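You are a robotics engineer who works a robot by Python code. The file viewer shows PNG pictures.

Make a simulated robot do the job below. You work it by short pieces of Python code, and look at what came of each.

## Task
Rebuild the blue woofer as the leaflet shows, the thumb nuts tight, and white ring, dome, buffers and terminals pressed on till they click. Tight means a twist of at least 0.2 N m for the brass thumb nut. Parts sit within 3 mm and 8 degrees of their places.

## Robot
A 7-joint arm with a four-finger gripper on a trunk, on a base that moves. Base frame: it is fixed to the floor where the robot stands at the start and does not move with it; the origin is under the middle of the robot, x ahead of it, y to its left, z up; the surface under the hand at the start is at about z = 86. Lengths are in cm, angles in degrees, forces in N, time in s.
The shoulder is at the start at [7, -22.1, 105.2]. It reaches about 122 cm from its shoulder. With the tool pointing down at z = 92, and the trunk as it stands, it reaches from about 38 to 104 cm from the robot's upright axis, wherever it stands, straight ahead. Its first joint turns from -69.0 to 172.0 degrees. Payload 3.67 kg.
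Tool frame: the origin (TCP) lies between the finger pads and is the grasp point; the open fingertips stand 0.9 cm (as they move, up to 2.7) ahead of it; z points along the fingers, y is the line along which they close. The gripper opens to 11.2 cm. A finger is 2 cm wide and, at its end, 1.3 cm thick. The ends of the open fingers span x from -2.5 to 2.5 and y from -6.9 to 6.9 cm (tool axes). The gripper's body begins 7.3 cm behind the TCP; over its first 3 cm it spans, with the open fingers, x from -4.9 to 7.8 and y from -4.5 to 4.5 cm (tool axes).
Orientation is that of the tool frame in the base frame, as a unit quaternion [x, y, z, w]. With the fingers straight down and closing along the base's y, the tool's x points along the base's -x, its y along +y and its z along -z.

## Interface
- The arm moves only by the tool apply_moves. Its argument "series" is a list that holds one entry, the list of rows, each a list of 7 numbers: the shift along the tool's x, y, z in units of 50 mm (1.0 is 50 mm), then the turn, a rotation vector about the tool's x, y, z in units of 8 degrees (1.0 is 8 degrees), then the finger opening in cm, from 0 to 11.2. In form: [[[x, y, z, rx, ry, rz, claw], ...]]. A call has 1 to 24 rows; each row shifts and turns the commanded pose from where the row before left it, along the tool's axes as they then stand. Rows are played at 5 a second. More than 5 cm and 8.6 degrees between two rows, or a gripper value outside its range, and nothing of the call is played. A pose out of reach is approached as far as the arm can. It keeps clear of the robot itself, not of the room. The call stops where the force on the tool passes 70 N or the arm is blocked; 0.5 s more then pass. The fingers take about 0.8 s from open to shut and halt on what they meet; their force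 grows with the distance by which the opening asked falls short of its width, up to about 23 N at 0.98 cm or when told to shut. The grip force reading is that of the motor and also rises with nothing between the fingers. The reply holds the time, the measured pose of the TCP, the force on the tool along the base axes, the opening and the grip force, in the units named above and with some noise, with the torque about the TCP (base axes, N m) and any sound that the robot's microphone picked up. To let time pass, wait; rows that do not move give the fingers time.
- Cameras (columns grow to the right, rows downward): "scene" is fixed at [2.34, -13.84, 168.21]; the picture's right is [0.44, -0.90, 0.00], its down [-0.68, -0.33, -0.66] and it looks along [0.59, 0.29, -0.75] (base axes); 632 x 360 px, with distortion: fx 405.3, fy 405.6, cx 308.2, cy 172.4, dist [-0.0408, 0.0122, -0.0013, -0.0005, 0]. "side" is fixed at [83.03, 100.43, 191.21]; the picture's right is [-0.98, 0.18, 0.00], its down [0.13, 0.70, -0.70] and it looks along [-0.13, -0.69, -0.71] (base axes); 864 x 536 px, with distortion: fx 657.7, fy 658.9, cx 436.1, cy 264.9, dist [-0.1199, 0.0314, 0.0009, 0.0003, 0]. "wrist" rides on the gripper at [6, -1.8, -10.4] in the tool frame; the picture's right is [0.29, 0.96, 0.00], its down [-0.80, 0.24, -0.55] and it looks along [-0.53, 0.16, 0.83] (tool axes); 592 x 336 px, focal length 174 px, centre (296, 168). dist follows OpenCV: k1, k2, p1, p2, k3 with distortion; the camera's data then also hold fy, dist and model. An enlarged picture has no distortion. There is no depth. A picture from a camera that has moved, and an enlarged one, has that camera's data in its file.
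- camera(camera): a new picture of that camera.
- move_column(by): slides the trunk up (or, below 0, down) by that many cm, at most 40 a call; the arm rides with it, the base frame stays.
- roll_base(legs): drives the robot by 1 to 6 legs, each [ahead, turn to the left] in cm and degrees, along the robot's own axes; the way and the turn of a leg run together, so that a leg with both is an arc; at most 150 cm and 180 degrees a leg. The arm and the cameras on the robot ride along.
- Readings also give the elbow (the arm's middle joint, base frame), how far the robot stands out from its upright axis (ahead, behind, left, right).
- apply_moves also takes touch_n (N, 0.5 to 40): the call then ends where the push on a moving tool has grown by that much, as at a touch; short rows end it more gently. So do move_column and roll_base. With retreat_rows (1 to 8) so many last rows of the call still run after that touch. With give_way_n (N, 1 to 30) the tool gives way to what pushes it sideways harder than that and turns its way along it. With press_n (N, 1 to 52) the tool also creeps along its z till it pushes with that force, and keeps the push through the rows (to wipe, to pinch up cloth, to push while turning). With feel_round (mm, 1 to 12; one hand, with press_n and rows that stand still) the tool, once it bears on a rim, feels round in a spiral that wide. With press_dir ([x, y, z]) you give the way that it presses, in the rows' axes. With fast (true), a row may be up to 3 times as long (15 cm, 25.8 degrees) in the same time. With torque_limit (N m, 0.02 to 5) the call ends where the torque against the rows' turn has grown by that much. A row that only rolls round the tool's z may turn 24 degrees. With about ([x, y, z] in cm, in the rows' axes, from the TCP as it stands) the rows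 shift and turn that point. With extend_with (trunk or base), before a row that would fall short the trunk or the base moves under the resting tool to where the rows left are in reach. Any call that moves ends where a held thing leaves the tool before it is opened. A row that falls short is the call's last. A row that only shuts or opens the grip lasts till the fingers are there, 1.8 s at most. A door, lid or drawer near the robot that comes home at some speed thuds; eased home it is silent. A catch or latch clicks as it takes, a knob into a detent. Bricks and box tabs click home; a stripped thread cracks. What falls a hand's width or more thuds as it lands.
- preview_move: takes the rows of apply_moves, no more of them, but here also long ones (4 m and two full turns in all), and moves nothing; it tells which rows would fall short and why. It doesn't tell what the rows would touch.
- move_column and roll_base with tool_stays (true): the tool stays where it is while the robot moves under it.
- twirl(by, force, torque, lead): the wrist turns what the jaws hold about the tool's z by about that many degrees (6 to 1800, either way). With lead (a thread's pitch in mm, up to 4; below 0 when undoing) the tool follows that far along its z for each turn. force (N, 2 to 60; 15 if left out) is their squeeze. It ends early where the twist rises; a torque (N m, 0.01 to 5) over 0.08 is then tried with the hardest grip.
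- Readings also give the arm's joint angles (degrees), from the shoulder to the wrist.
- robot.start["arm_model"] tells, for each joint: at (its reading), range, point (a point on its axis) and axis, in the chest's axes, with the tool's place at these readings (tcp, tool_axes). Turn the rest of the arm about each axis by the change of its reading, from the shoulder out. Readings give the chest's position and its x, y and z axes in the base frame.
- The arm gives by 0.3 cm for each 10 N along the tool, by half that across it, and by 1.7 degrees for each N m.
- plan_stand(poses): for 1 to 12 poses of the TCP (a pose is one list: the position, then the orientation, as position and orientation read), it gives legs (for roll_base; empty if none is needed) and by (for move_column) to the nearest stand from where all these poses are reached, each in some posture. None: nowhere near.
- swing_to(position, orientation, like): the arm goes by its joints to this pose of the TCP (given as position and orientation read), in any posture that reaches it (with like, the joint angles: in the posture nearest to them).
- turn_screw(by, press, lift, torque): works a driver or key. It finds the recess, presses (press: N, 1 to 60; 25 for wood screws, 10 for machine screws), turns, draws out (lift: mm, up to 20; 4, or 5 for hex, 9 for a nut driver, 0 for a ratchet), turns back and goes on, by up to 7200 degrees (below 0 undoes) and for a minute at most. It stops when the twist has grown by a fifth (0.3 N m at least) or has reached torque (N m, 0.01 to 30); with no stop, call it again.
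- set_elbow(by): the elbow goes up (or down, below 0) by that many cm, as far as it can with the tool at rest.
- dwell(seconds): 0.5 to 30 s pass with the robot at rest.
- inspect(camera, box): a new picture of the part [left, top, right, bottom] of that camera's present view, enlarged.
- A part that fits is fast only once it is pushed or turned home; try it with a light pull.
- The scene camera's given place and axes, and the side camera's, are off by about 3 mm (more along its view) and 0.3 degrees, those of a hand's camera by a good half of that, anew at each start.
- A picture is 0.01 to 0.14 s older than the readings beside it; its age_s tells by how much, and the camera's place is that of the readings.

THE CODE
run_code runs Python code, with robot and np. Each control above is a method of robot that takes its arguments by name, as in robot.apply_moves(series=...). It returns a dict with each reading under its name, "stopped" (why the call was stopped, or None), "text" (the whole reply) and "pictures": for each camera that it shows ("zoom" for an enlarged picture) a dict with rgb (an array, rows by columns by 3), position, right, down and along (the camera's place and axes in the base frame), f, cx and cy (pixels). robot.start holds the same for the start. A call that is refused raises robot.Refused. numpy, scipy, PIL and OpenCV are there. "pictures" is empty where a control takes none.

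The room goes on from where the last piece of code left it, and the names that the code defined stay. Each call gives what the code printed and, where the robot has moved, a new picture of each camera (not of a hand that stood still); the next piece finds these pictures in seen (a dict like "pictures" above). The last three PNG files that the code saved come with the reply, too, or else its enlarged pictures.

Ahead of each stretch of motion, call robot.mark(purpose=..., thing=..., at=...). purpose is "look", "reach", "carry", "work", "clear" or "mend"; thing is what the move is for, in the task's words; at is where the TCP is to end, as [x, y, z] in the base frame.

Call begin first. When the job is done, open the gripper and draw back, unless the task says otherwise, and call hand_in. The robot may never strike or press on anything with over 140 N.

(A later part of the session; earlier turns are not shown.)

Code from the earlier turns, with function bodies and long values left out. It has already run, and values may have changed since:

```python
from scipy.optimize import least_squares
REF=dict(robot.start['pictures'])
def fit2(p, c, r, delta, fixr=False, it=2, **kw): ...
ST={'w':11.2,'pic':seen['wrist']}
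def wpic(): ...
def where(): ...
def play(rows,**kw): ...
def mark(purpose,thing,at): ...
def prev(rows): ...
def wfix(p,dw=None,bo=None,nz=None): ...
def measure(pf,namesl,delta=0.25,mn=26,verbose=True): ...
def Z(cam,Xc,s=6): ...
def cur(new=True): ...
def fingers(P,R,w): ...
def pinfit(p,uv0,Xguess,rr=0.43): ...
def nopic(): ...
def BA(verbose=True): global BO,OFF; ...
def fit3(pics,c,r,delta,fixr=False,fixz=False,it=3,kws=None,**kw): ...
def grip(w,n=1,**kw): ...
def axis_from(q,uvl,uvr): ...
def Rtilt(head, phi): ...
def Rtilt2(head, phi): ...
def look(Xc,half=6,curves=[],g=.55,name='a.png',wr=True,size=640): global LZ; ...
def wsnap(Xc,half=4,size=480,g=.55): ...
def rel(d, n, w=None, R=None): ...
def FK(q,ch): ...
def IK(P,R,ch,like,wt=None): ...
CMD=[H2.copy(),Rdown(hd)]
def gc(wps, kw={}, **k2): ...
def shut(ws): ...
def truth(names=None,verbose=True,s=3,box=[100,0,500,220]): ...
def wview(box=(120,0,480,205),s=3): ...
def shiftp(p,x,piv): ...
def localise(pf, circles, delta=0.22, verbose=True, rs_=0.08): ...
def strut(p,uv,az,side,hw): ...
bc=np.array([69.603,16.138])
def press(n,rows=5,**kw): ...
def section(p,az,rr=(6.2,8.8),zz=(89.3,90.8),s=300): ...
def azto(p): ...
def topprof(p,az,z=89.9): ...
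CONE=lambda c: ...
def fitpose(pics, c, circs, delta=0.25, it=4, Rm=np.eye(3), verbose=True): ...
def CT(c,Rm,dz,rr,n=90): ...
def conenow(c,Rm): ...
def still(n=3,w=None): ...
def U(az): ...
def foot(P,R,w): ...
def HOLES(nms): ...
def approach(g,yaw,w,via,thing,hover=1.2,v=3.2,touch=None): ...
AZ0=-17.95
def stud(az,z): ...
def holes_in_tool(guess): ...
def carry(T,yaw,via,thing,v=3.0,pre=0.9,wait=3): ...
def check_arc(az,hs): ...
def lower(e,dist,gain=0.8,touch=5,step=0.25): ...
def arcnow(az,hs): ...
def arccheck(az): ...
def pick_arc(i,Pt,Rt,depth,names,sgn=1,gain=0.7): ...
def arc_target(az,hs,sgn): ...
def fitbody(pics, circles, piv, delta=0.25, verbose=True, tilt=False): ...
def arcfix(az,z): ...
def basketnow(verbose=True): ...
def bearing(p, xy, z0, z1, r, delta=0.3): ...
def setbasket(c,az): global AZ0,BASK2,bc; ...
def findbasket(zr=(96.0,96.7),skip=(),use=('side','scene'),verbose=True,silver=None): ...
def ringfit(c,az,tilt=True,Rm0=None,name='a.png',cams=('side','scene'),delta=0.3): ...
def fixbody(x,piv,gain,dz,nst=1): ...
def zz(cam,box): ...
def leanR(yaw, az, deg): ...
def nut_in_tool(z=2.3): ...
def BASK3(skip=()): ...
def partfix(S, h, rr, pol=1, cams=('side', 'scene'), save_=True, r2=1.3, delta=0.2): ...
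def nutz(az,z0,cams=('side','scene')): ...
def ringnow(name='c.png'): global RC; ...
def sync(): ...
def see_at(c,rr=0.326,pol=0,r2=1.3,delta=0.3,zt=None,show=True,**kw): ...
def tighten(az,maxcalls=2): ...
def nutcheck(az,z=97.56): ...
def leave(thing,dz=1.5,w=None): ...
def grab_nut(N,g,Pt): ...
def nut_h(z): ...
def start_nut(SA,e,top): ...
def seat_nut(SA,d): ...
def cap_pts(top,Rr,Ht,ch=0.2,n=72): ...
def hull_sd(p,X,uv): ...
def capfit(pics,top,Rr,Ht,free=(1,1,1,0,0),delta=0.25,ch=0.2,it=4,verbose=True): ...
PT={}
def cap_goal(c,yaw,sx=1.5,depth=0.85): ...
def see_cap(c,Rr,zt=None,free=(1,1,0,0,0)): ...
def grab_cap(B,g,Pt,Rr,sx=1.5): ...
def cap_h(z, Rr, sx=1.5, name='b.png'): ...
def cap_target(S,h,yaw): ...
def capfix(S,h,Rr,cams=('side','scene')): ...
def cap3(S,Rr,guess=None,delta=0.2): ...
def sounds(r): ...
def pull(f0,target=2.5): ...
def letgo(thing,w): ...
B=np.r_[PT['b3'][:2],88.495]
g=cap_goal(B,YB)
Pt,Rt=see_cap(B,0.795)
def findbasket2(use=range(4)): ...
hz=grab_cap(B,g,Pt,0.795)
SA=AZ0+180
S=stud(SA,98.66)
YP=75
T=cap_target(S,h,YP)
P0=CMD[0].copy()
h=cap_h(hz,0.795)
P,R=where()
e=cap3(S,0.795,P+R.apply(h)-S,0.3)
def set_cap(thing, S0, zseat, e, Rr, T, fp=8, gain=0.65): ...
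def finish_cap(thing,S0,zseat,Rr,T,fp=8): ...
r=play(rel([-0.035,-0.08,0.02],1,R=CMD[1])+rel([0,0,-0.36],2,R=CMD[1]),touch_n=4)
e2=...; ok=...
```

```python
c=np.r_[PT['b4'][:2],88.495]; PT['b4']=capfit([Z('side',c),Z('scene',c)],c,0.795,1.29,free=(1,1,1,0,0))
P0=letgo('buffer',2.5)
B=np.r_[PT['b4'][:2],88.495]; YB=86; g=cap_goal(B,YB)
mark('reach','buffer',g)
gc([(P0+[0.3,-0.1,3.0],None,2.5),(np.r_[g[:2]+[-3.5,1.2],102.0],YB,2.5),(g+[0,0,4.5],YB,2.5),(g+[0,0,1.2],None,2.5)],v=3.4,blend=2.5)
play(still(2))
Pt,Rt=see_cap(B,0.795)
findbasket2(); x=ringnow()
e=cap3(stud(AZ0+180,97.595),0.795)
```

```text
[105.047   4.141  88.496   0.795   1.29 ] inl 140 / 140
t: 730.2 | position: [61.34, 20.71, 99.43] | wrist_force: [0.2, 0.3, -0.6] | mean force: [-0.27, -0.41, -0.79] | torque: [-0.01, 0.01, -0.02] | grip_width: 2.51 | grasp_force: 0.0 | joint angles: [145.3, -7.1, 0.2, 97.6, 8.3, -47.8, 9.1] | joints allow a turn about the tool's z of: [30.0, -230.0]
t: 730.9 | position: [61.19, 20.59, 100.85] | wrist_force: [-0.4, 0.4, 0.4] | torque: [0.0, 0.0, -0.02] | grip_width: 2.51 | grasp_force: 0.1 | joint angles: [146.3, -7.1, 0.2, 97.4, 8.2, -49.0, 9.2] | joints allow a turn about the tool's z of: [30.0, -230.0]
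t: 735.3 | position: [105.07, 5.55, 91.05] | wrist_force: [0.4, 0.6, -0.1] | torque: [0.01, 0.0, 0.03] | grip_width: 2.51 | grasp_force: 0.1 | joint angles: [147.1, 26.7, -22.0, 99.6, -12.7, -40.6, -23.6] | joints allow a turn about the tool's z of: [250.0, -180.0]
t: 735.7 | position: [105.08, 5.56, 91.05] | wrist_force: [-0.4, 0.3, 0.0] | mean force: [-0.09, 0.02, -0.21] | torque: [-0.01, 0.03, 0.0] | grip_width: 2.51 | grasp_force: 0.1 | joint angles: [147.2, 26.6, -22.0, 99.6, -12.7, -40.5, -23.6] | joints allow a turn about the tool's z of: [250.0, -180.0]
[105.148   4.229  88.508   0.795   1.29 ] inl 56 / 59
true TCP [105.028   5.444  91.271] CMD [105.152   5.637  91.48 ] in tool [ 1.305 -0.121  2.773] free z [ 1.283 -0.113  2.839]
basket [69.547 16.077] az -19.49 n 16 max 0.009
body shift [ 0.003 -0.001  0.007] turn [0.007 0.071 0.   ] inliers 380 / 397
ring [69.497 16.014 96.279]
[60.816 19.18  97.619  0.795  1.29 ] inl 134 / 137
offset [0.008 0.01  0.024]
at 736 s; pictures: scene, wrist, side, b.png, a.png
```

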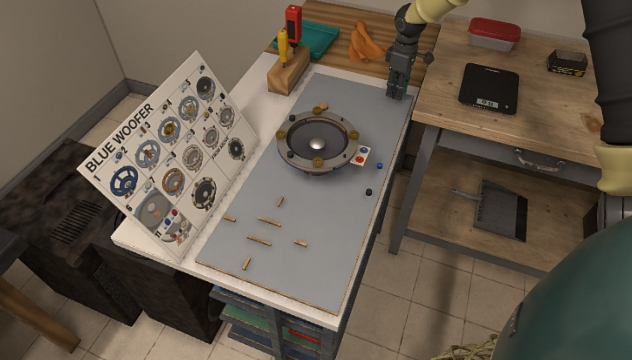

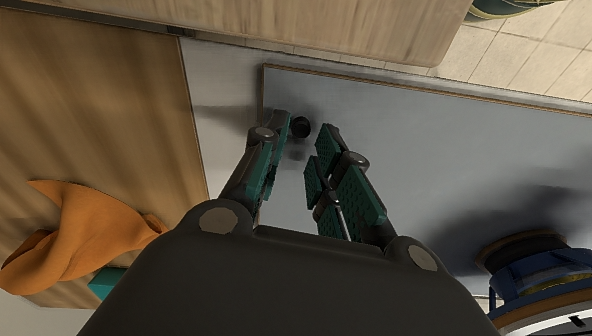

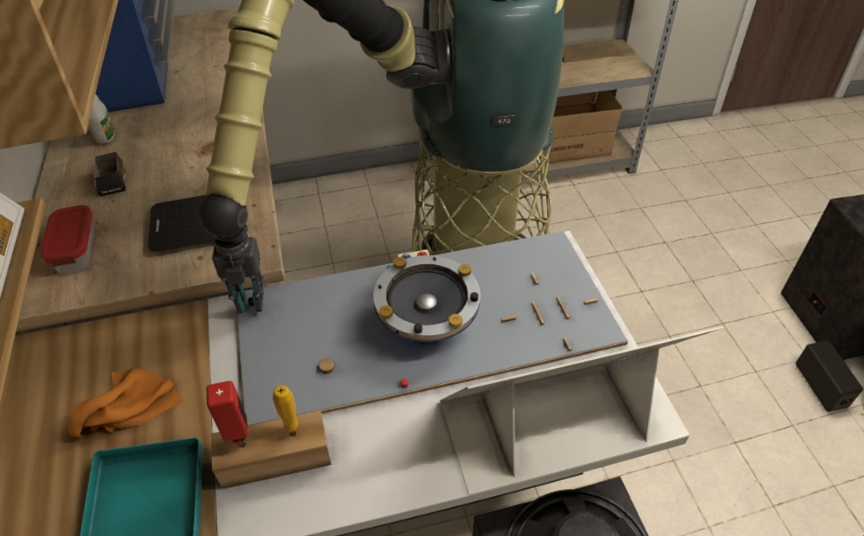

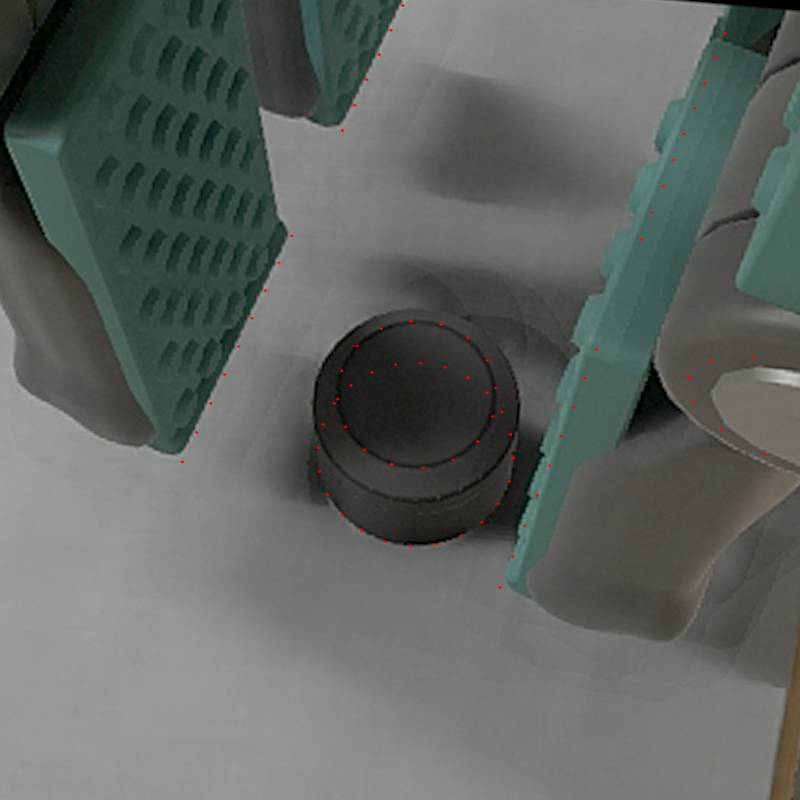

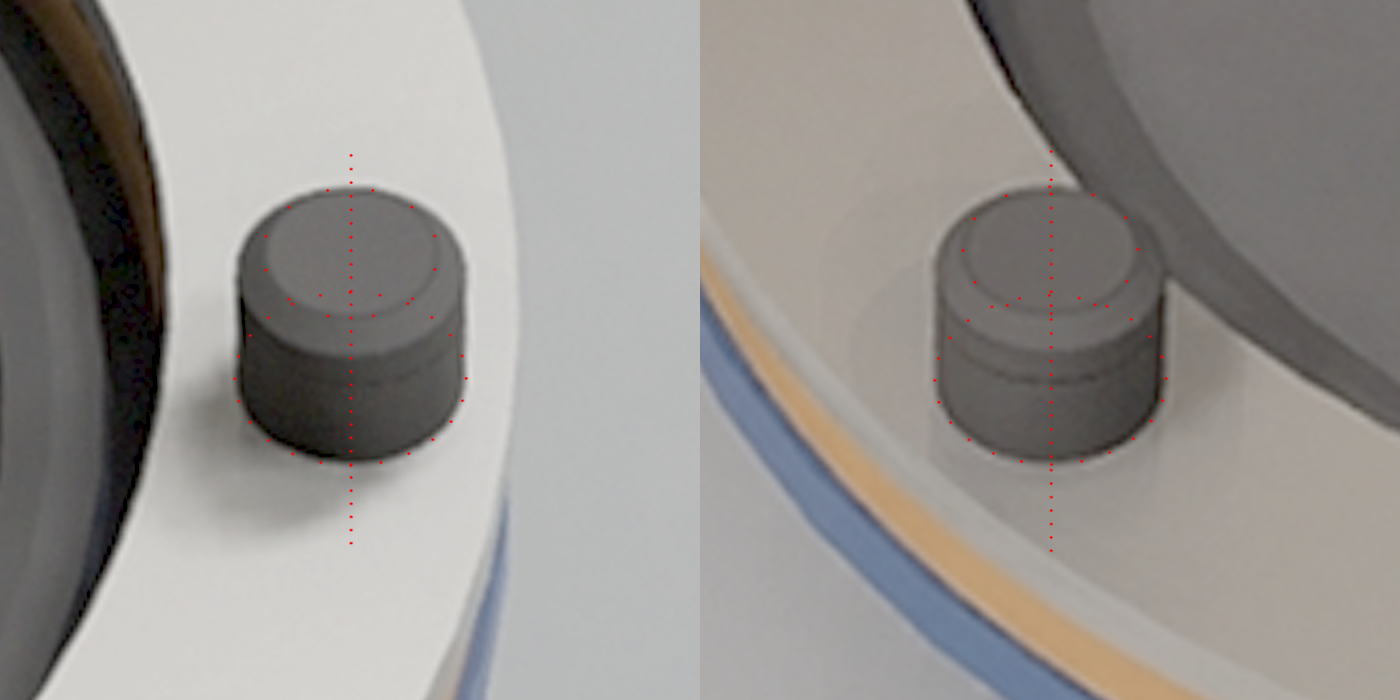

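```python
hz=grab_cap(B,g,Pt,0.795); h=cap_h(hz,0.795); h[1]=0.0
SA=AZ0; S=stud(SA,98.66); YP=80; T=cap_target(S,h,YP); P0=CMD[0].copy()
r=carry(T,YP,[(P0+[0,0,2.5],None,None),(np.r_[P0[:2]+[-5,1.7],101.5],None,None),(np.r_[T[:2]+[2.2,-0.7],102.6],YP,None)],'buffer',v=3.0,pre=0.8)
h=cap_h(hz,0.795); P,R=where()
e=cap3(S,0.795,P+R.apply(h)-S,0.3)
```

```text
t: 737.2 | position: [105.3, 5.63, 90.4] | wrist_force: [-0.5, 0.3, 0.5] | torque: [0.01, 0.0, -0.04] | grip_width: 2.51 | grasp_force: 0.0 | joint angles: [146.3, 27.0, -21.8, 99.4, -12.7, -39.9, -23.6] | joints allow a turn about the tool's z of: [250.0, -180.0]
[105.11    4.2    88.576   0.795   1.29 ] inl 57 / 60
true TCP [105.172   5.508  90.38 ] CMD [105.152   5.637  90.28 ] in tool [1.373 0.02  1.886] free z [1.374 0.019 1.885]
t: 738.0 | position: [105.36, 5.72, 90.3] | wrist_force: [0.2, -0.2, -0.5] | torque: [0.0, 0.0, 0.01] | grip_width: 2.12 | grasp_force: 0.1 | joint angles: [146.2, 27.0, -21.7, 99.3, -12.7, -39.9, -23.6] | joints allow a turn about the tool's z of: [250.0, -180.0]
t: 739.3 | position: [105.28, 5.68, 90.34] | wrist_force: [0.2, 0.4, 0.3] | mean force: [-0.05, 0.09, 0.2] | torque: [0.01, -0.01, 0.0] | grip_width: 1.62 | grasp_force: 22.6 | joint angles: [146.2, 27.2, -21.7, 99.2, -12.7, -40.1, -23.7] | joints allow a turn about the tool's z of: [250.0, -180.0]
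cap in tool [1.409 0.017 1.885] (0.007, 50) free z [ 1.45 -0.    1.78]
t: 742.5 | position: [78.65, 14.47, 101.43] | wrist_force: [0.3, -0.1, 0.1] | torque: [0.01, 0.0, 0.05] | grip_width: 1.62 | grasp_force: 22.6 | joint angles: [150.3, 4.9, -8.6, 103.6, -0.2, -46.3, -4.3] | joints allow a turn about the tool's z of: [100.0, -210.0]
t: 744.0 | position: [78.46, 14.55, 100.59] | wrist_force: [-0.5, 1.1, -0.1] | mean force: [-0.13, -0.38, -0.06] | torque: [0.02, -0.01, 0.01] | grip_width: 1.62 | grasp_force: 22.3 | joint angles: [149.7, 5.0, -8.5, 103.8, -0.1, -45.5, -4.2] | joints allow a turn about the tool's z of: [100.0, -210.0]
cap in tool [1.404 0.061 1.885] (0.012, 36) free z [ 1.653 -0.018  1.207]
TCP(map) [ 78.456  14.399 100.605] yaw 80.07 lean [ 0.12 -0.08]
[78.222 13.006 98.871  0.795  1.29 ] inl 70 / 80
offset [-0.064  0.021  0.211]
at 744 s; pictures: scene, wrist, side, b.png, a.png
```

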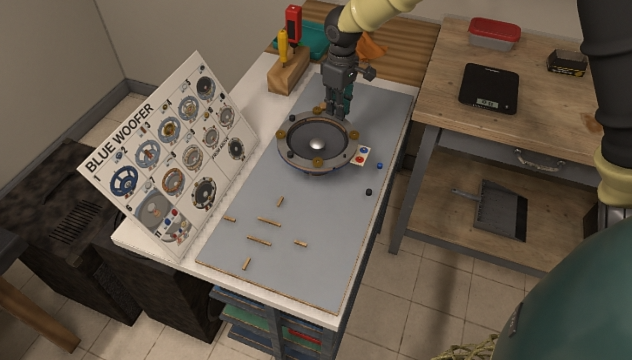

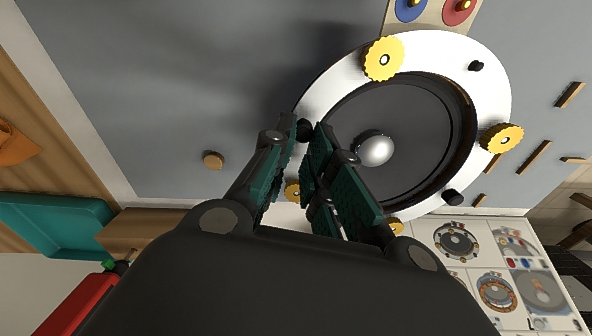

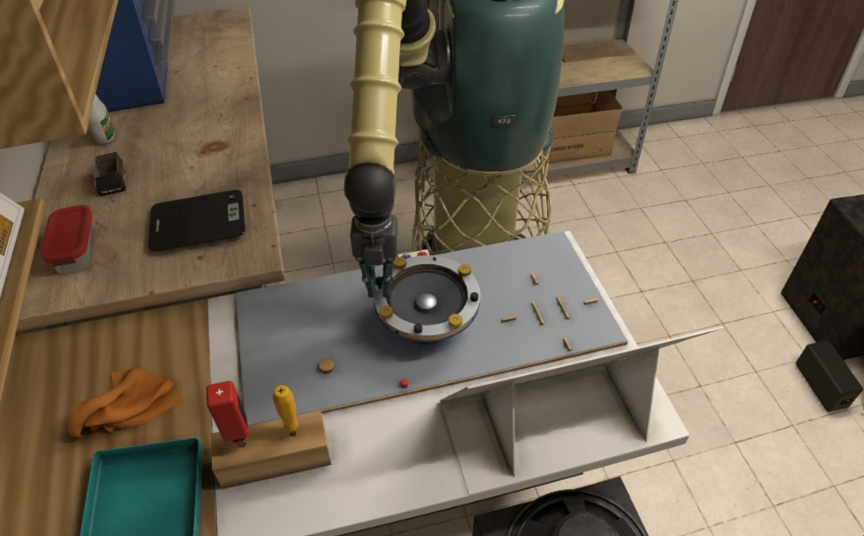

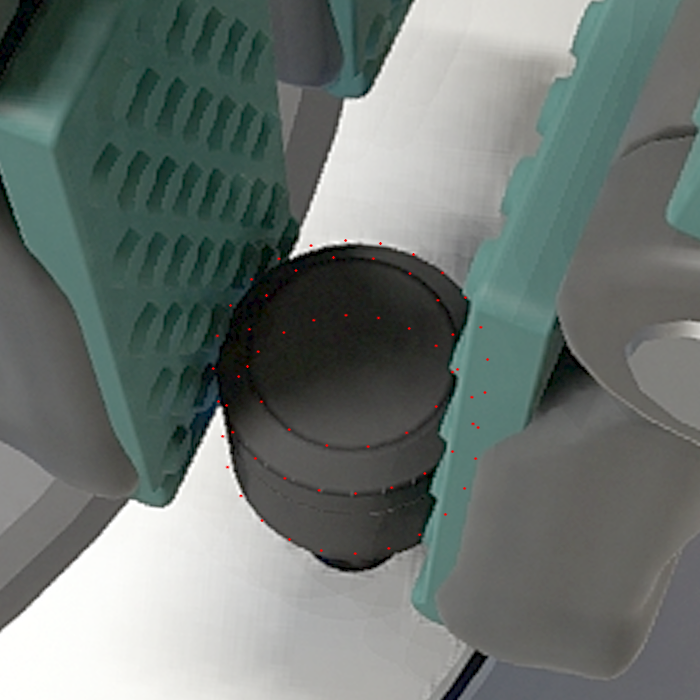

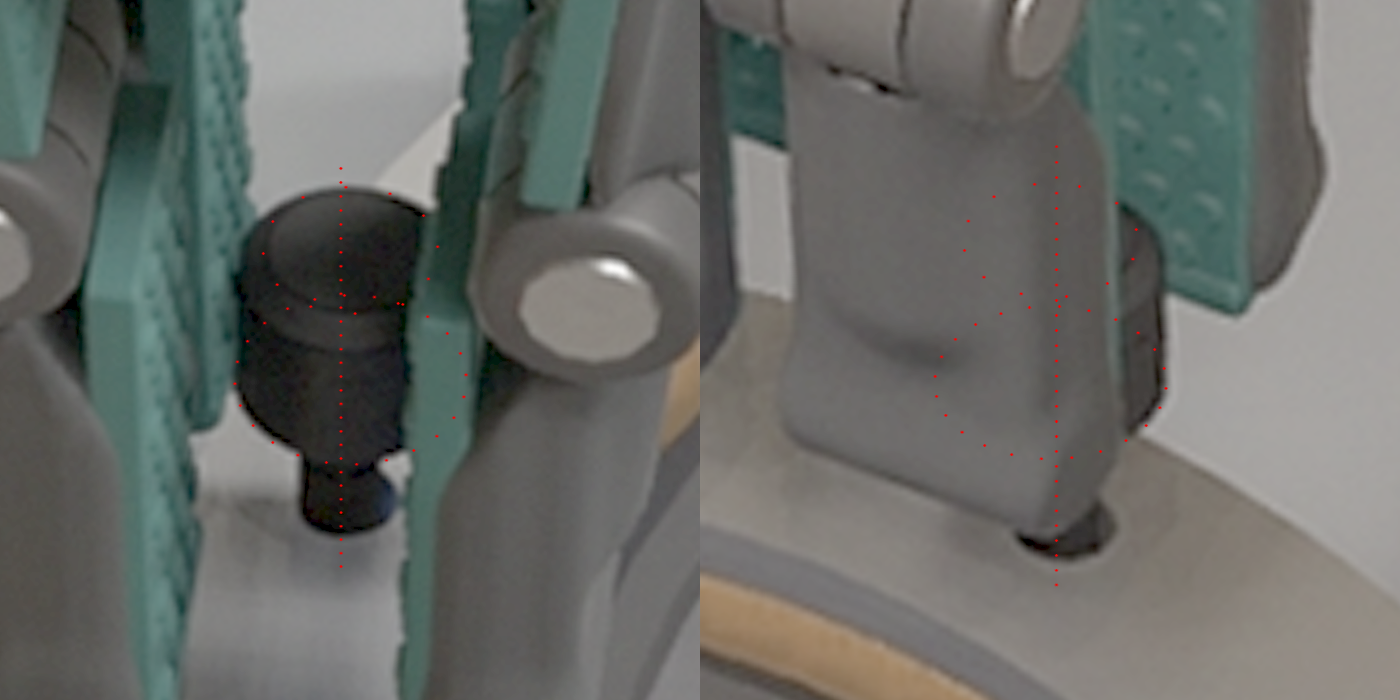

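```python
ok,e2=set_cap('buffer',S,97.60,e,0.795,T); print(ok)
```

```text
t: 746.0 | position: [78.51, 14.57, 99.45] | wrist_force: [1.0, 0.7, 1.1] | torque: [-0.01, -0.01, 0.03] | grip_width: 1.62 | grasp_force: 22.6 | joint angles: [149.0, 5.0, -8.4, 104.2, -0.1, -44.3, -4.2] | joints allow a turn about the tool's z of: [100.0, -210.0]
[78.252 12.959 97.752  0.795  1.29 ] inl 62 / 77
offset [-0.034 -0.026  0.152]
t: 747.1 | position: [78.65, 14.57, 99.29] | wrist_force: [2.0, 1.5, 8.8] | mean force: [1.72, 2.21, 5.55] | torque: [-0.05, -0.01, 0.0] | grip_width: 1.62 | grasp_force: 22.5 | joint angles: [148.7, 5.1, -8.4, 104.1, -0.2, -44.2, -4.3] | joints allow a turn about the tool's z of: [100.0, -210.0] | heard: snap
['heard: snap']
[78.297 12.966 97.597  0.795  1.29 ] inl 64 / 78
offset [ 0.011 -0.02  -0.003]
t: 748.4 | position: [78.65, 14.56, 99.3] | wrist_force: [1.6, 0.9, -3.8] | mean force: [1.57, 1.13, -3.51] | torque: [0.11, -0.09, 0.04] | grip_width: 1.62 | grasp_force: 23.1 | joint angles: [148.9, 5.1, -8.4, 104.3, -0.1, -44.2, -4.3] | joints allow a turn about the tool's z of: [100.0, -210.0]
pull [1.57, 1.13, -3.51] []
[78.291 12.965 97.606  0.795  1.29 ] inl 64 / 78
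offset [ 0.005 -0.02   0.006]
True
at 748 s; pictures: scene, wrist, side, a.png
```

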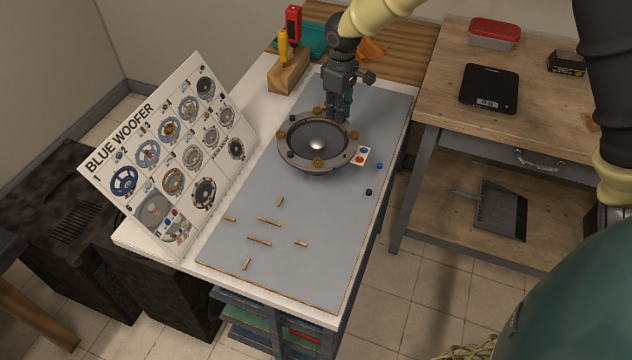

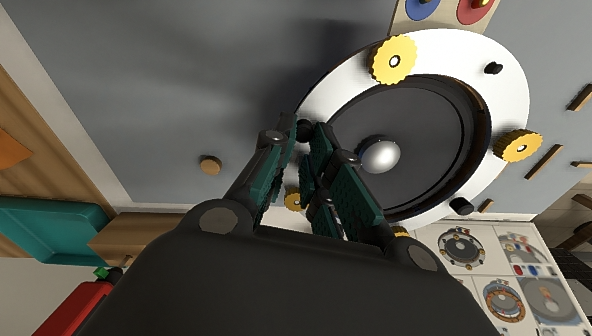

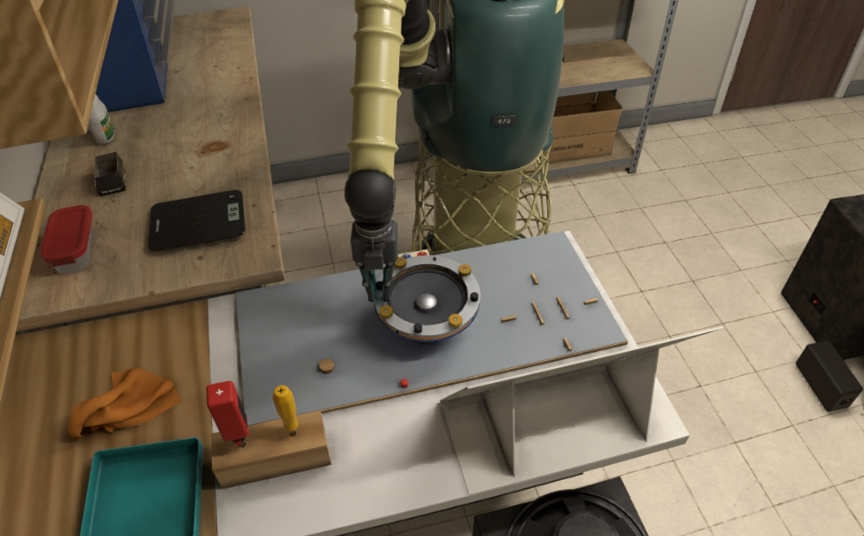

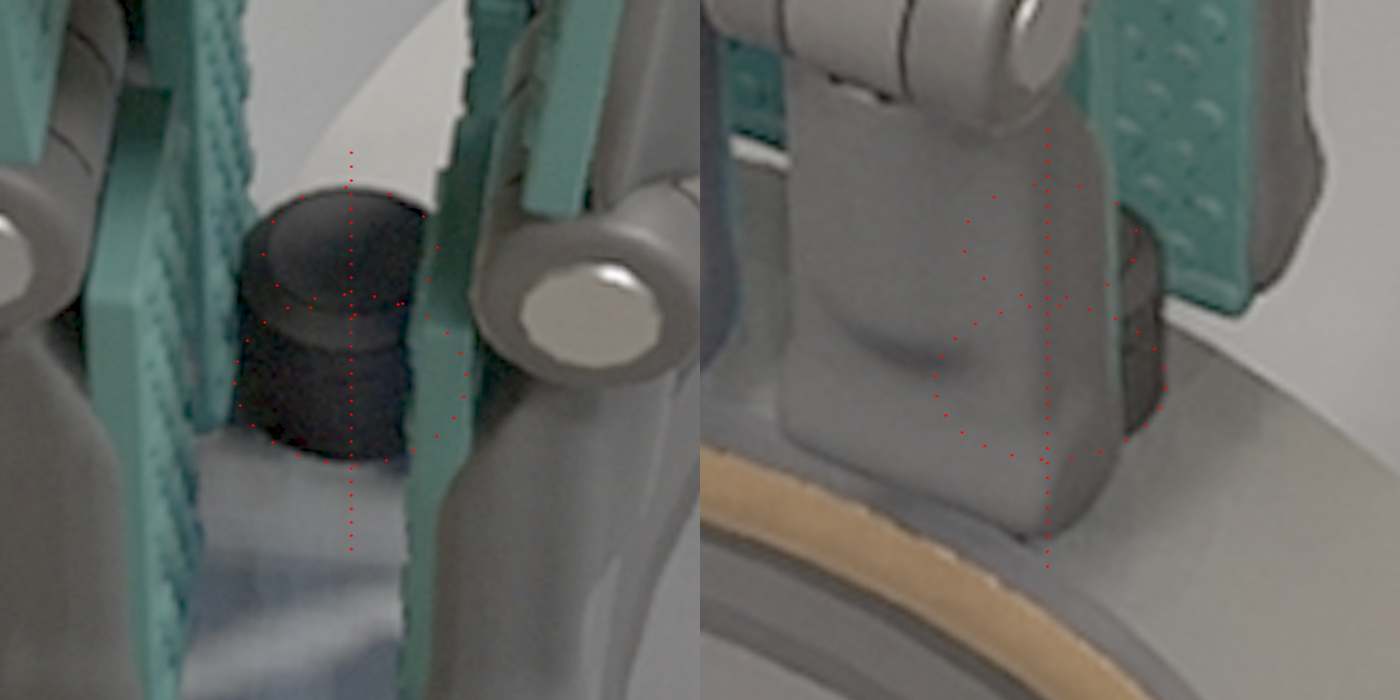

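```python
print(REF['scene']['position'], np.degrees(np.arctan2(*(stud(AZ0+270,97)[:2]-np.array(REF['scene']['position'])[:2])[::-1])))
c=np.r_[PT['b1'][:2],88.495]; PT['b1']=capfit([Z('scene',c)],c,0.795,1.29,free=(1,1,0,0,0))
P0=letgo('buffer',2.5)
B=np.r_[PT['b1'][:2],88.495]; YB=80; g=cap_goal(B,YB,sx=-1.5)
mark('reach','buffer',g)
gc([(P0+[-0.2,-0.3,3.0],None,2.5),(np.r_[g[:2]+[1.0,0.6],102.0],YB,2.5),(g+[0,0,6.0],YB,2.5),(g+[0,0,1.2],None,2.5)],v=3.0,blend=2.0)
play(still(2))
Pt,Rt=see_cap(B,0.795)
findbasket2(); x=ringnow()
look(B+[1,1,4],7,fingers(Pt,Rt,2.5),size=800,wr=False)
```

```text
[  2.34 -13.84 168.21] 18.279300023087615
[65.391 -0.405 88.495  0.795  1.29 ] inl 70 / 70
t: 749.9 | position: [78.6, 14.34, 99.37] | wrist_force: [-0.1, 0.5, 0.0] | mean force: [0.67, -0.01, -0.41] | torque: [-0.01, 0.02, 0.03] | grip_width: 2.5 | grasp_force: 0.0 | joint angles: [148.9, 5.1, -8.4, 104.3, -0.1, -44.2, -4.2] | joints allow a turn about the tool's z of: [100.0, -210.0]
t: 750.7 | position: [78.69, 14.25, 100.73] | wrist_force: [-0.7, 0.1, -0.1] | torque: [0.0, 0.03, -0.01] | grip_width: 2.5 | grasp_force: 0.1 | joint angles: [150.0, 5.0, -8.5, 104.1, -0.2, -45.5, -4.2] | joints allow a turn about the tool's z of: [100.0, -210.0]
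t: 753.7 | position: [65.17, -2.09, 91.59] | wrist_force: [-0.5, -0.4, 0.8] | torque: [0.01, 0.02, 0.01] | grip_width: 2.5 | grasp_force: 0.1 | joint angles: [154.7, -2.0, -0.1, 131.2, 5.3, -23.5, 1.8] | joints allow a turn about the tool's z of: [60.0, -240.0]
t: 754.4 | position: [64.98, -1.99, 91.7] | wrist_force: [0.3, -0.3, -0.2] | mean force: [0.35, 0.18, 0.02] | torque: [0.0, -0.01, 0.03] | grip_width: 2.5 | grasp_force: 0.1 | joint angles: [154.7, -2.1, -0.1, 131.3, 5.3, -23.5, 1.9] | joints allow a turn about the tool's z of: [60.0, -240.0]
[65.362 -0.509 88.552  0.795  1.29 ] inl 64 / 67
true TCP [64.983 -2.022 91.618] CMD [65.13  -1.882 91.48 ] in tool [-1.665 -0.12   3.122] free z [-1.709 -0.108  3.2  ]
basket [69.549 16.075] az -19.58 n 16 max 0.014
body shift [ 0.003 -0.004  0.007] turn [0.005 0.053 0.   ] inliers 375 / 400
ring [69.5   16.01  96.279]
at 754 s; pictures: scene, wrist, side, b.png, a.png
```

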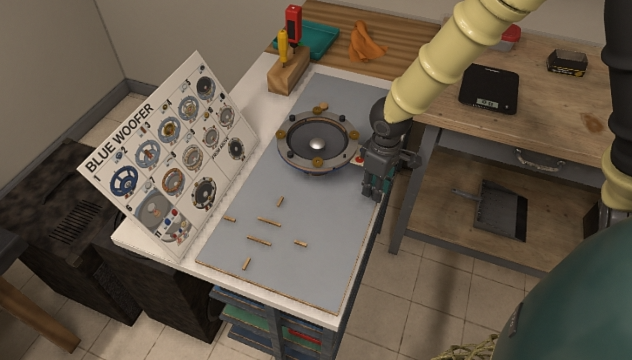

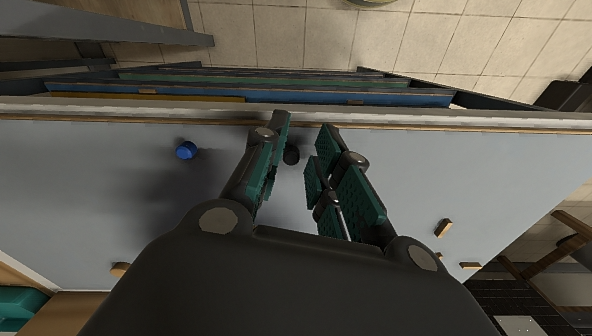

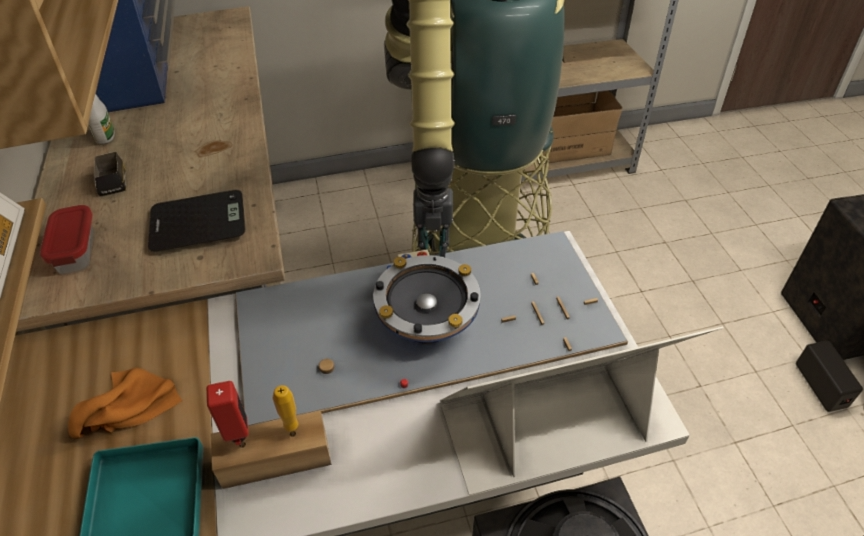

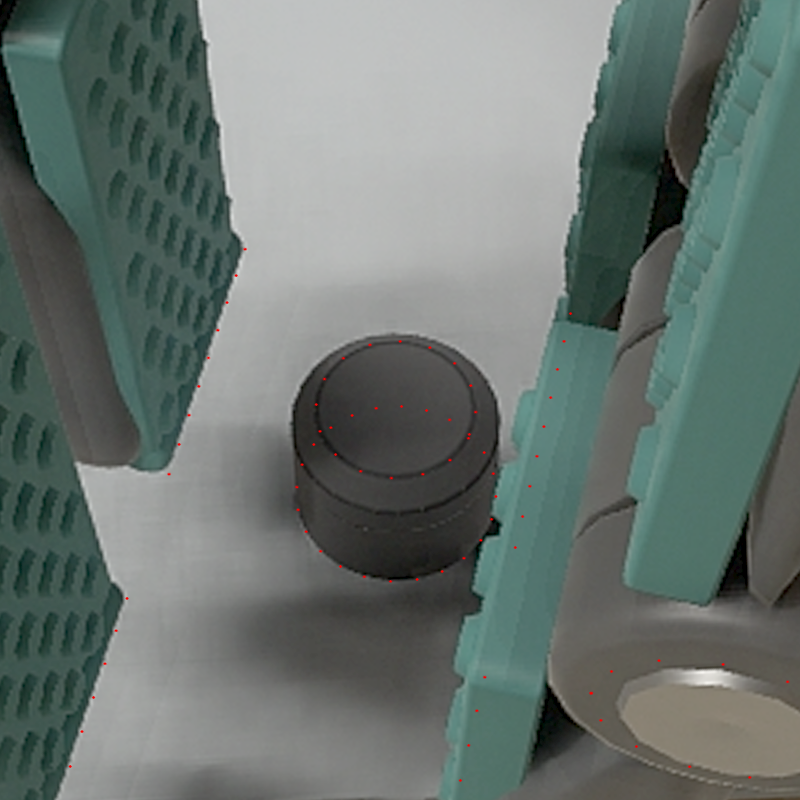

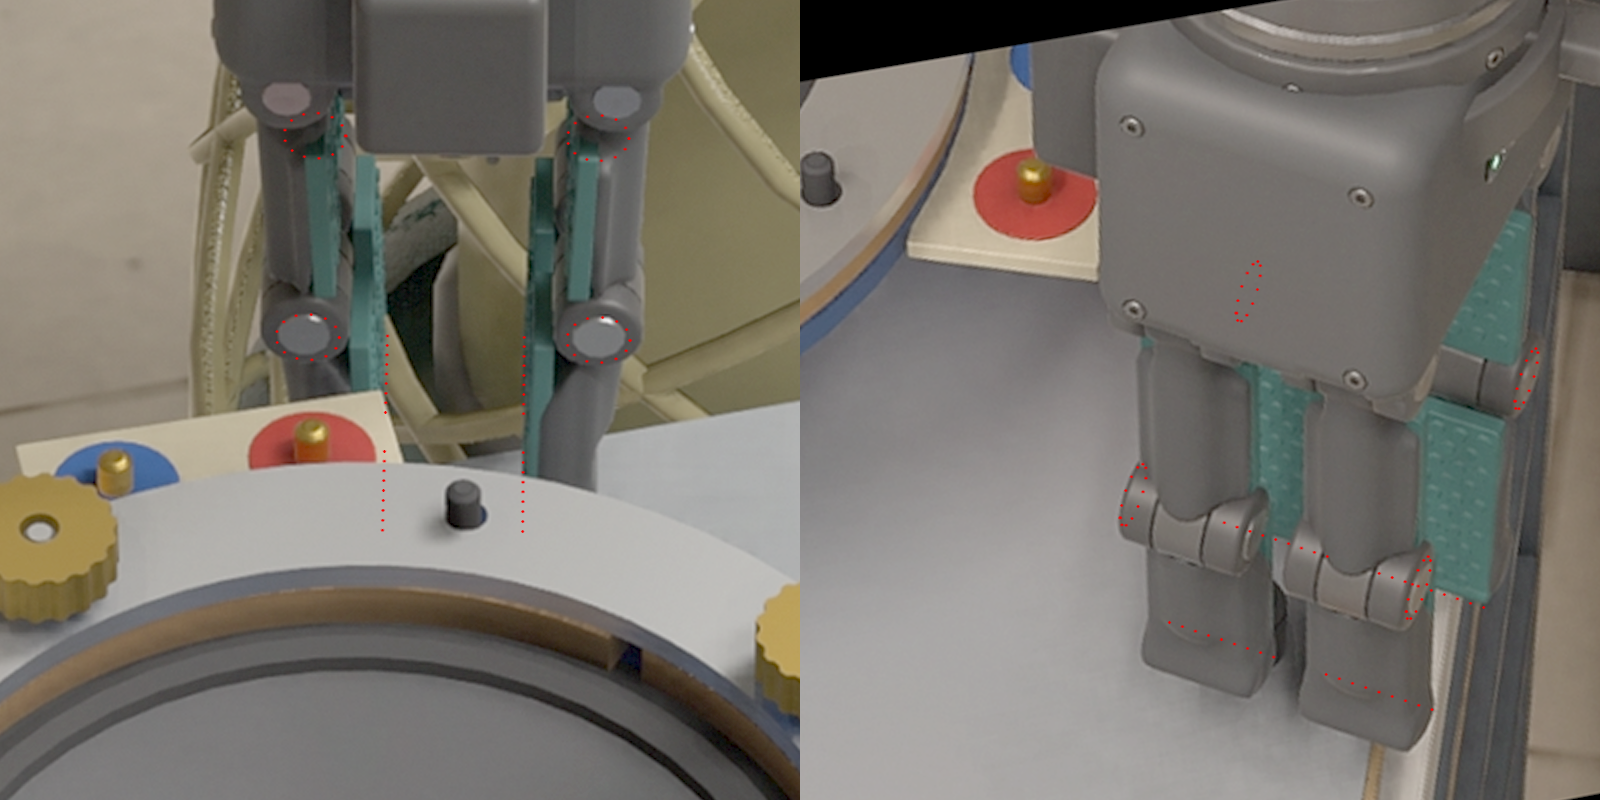

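```python
hz=grab_cap(B,g,Pt,0.795); h=cap_h(hz,0.795,sx=-1.5); h[1]=0.02
SA=AZ0+270; S=stud(SA,98.66); YP=76; T=cap_target(S,h,YP); P0=CMD[0].copy()
r=carry(T,YP,[(P0+[0,-0.1,3],None,None),(np.r_[P0[:2]+[0,0.0],101.0],None,None),(np.r_[T[:2]+[-0.1,-0.6],102.3],YP,None)],'buffer',v=2.8,pre=0.8)
h=cap_h(hz,0.795,sx=-1.5); P,R=where()
e=cap3(S,0.795,P+R.apply(h)-S,0.3)
wpic(); pf=wview((60,0,592,260),3); pq,Pt,Rt=localise(pf,BASK3()[:2]+HOLES(['dr','db']),delta=0.3); print('by wrist',Pt+Rt.apply(h)-S)
```

```text
t: 756.1 | position: [65.18, -1.87, 90.41] | wrist_force: [-0.2, 0.1, 0.1] | torque: [-0.03, -0.01, -0.02] | grip_width: 2.5 | grasp_force: 0.1 | joint angles: [153.3, -1.9, -0.2, 131.2, 5.3, -22.2, 1.8] | joints allow a turn about the tool's z of: [70.0, -240.0]
[65.434 -0.52  88.562  0.795  1.29 ] inl 63 / 65
true TCP [65.103 -1.83  90.379] CMD [65.13  -1.882 90.28 ] in tool [-1.455 -0.034  1.882] free z [-1.561 -0.012  2.054]
t: 756.7 | position: [65.22, -1.83, 90.36] | wrist_force: [0.0, 0.1, -0.1] | torque: [0.0, -0.02, -0.03] | grip_width: 2.08 | grasp_force: 0.1 | joint angles: [153.2, -1.9, -0.2, 131.1, 5.3, -22.2, 1.8] | joints allow a turn about the tool's z of: [70.0, -240.0]
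t: 757.9 | position: [65.13, -1.88, 90.41] | wrist_force: [0.0, -0.5, 1.2] | mean force: [-0.05, -0.14, 0.23] | torque: [0.0, 0.02, -0.02] | grip_width: 1.61 | grasp_force: 22.3 | joint angles: [153.2, -1.8, -0.2, 131.1, 5.3, -22.1, 1.7] | joints allow a turn about the tool's z of: [70.0, -240.0]
cap in tool [-1.499  0.125  1.884] (0.02, 26) free z [-1.637  0.148  2.081]
t: 760.2 | position: [66.2, 5.91, 101.44] | wrist_force: [-0.5, 0.0, 0.6] | torque: [-0.02, -0.01, 0.01] | grip_width: 1.61 | grasp_force: 22.9 | joint angles: [158.6, -3.1, -1.8, 118.7, 5.6, -39.9, 4.7] | joints allow a turn about the tool's z of: [50.0, -240.0]
t: 761.7 | position: [66.27, 5.76, 100.5] | wrist_force: [0.4, 0.3, -0.5] | mean force: [-0.03, -0.27, 0.02] | torque: [0.02, -0.02, 0.0] | grip_width: 1.61 | grasp_force: 22.8 | joint angles: [158.0, -3.1, -1.7, 119.3, 5.7, -38.7, 4.7] | joints allow a turn about the tool's z of: [50.0, -240.0]
cap in tool [-1.523  0.084  1.884] (0.014, 30) free z [-1.328  0.019  1.574]
TCP(map) [ 66.154   5.716 100.497] yaw 76.05 lean [0.11 0.22]
[66.536  7.226 98.567  0.795  1.29 ] inl 79 / 90
offset [ 0.093 -0.115 -0.093]
true TCP [ 66.125   5.671 100.55 ] yaw 76.08 lean [0.15 0.16] corr [-0.029 -0.045  0.053] [-0.059 -0.039  0.034] inliers 127 / 152
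by wrist [-0.028 -0.166  0.011]
at 762 s; pictures: scene, wrist, side, b.png, a.png
```

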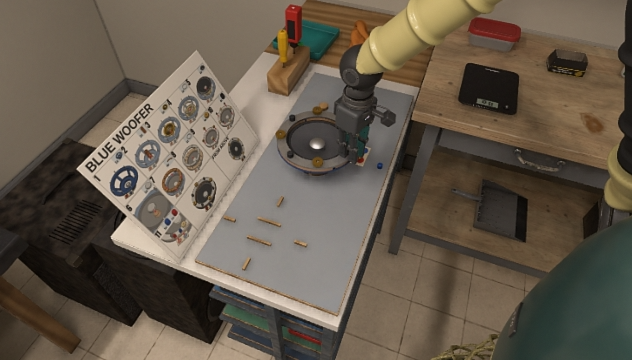

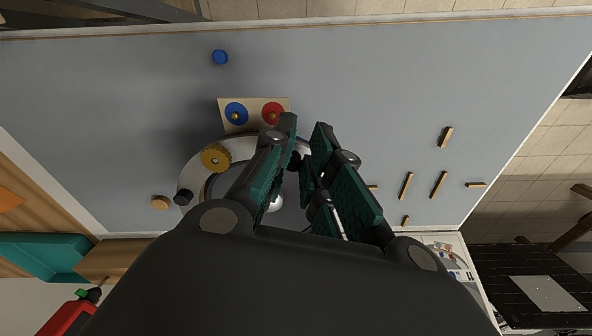

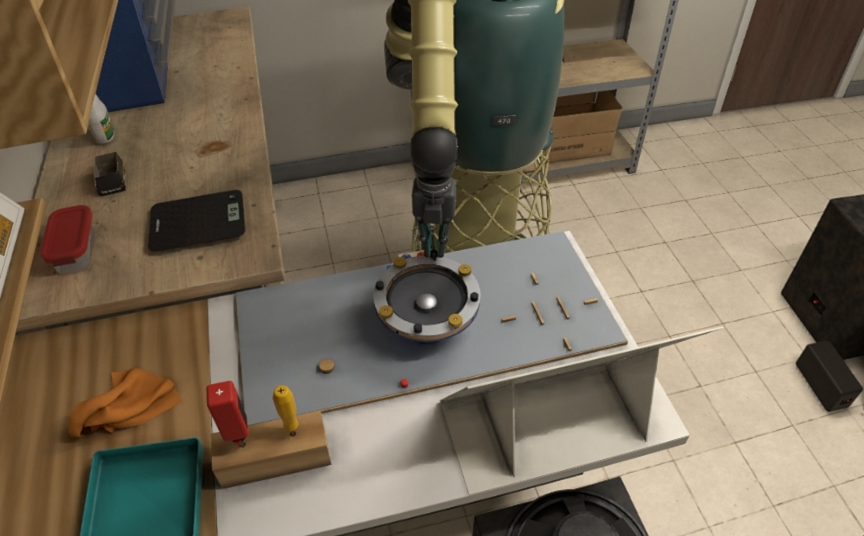

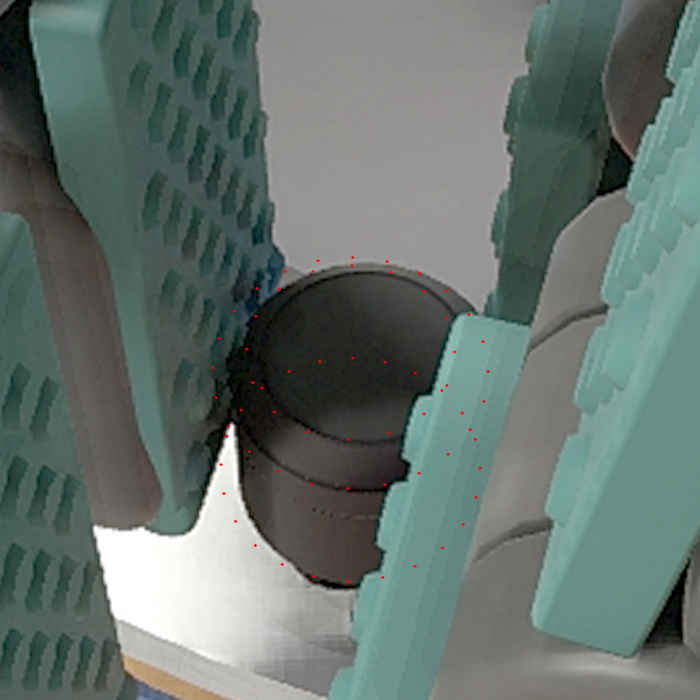

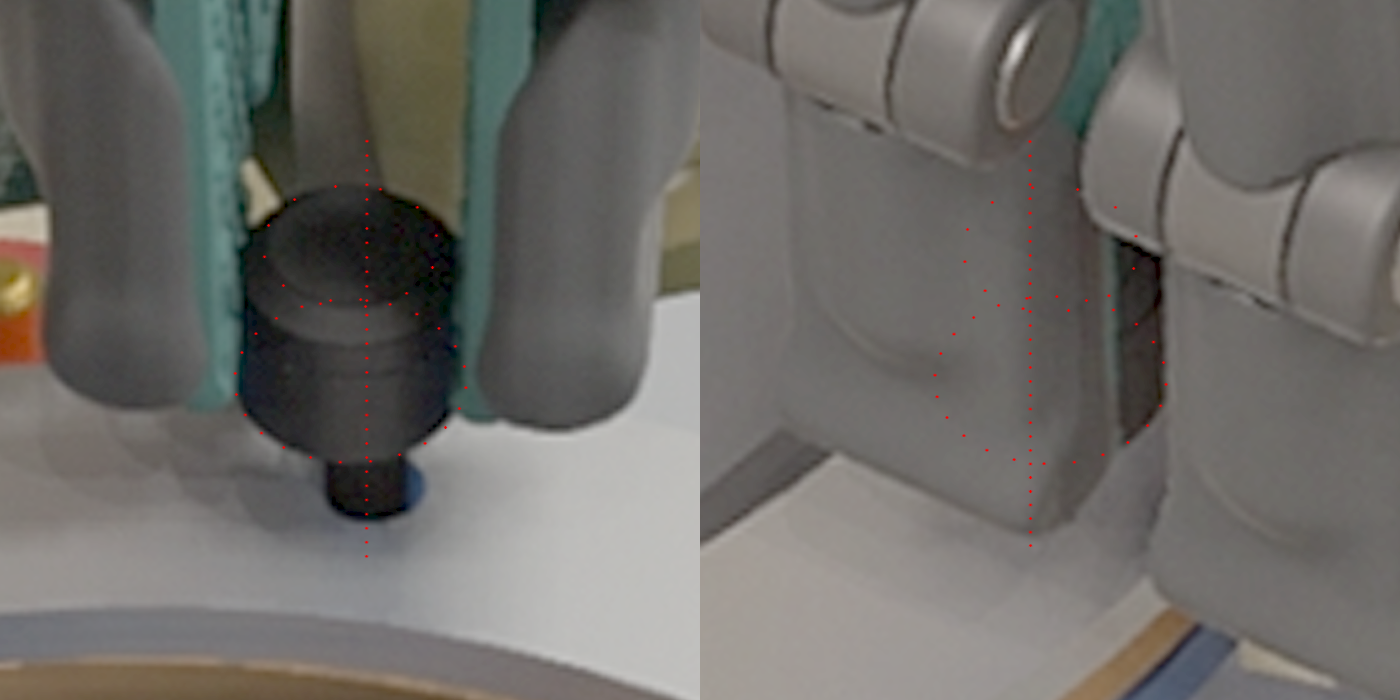

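```python
ok,e2=set_cap('buffer',S,97.61,np.array([0.09,-0.13,-0.08]),0.795,T,gain=0.75); print(ok)
```

```text
t: 763.2 | position: [66.13, 5.86, 100.13] | wrist_force: [-0.4, -1.3, 2.9] | torque: [0.0, -0.01, -0.01] | grip_width: 1.61 | grasp_force: 22.7 | joint angles: [157.5, -3.2, -1.6, 119.1, 5.7, -38.4, 4.8] | joints allow a turn about the tool's z of: [50.0, -240.0]
[66.431  7.428 98.186  0.795  1.29 ] inl 74 / 93
offset [-0.012  0.086  0.576]
NOT ON
False
at 763 s; pictures: scene, wrist, side, a.png
```

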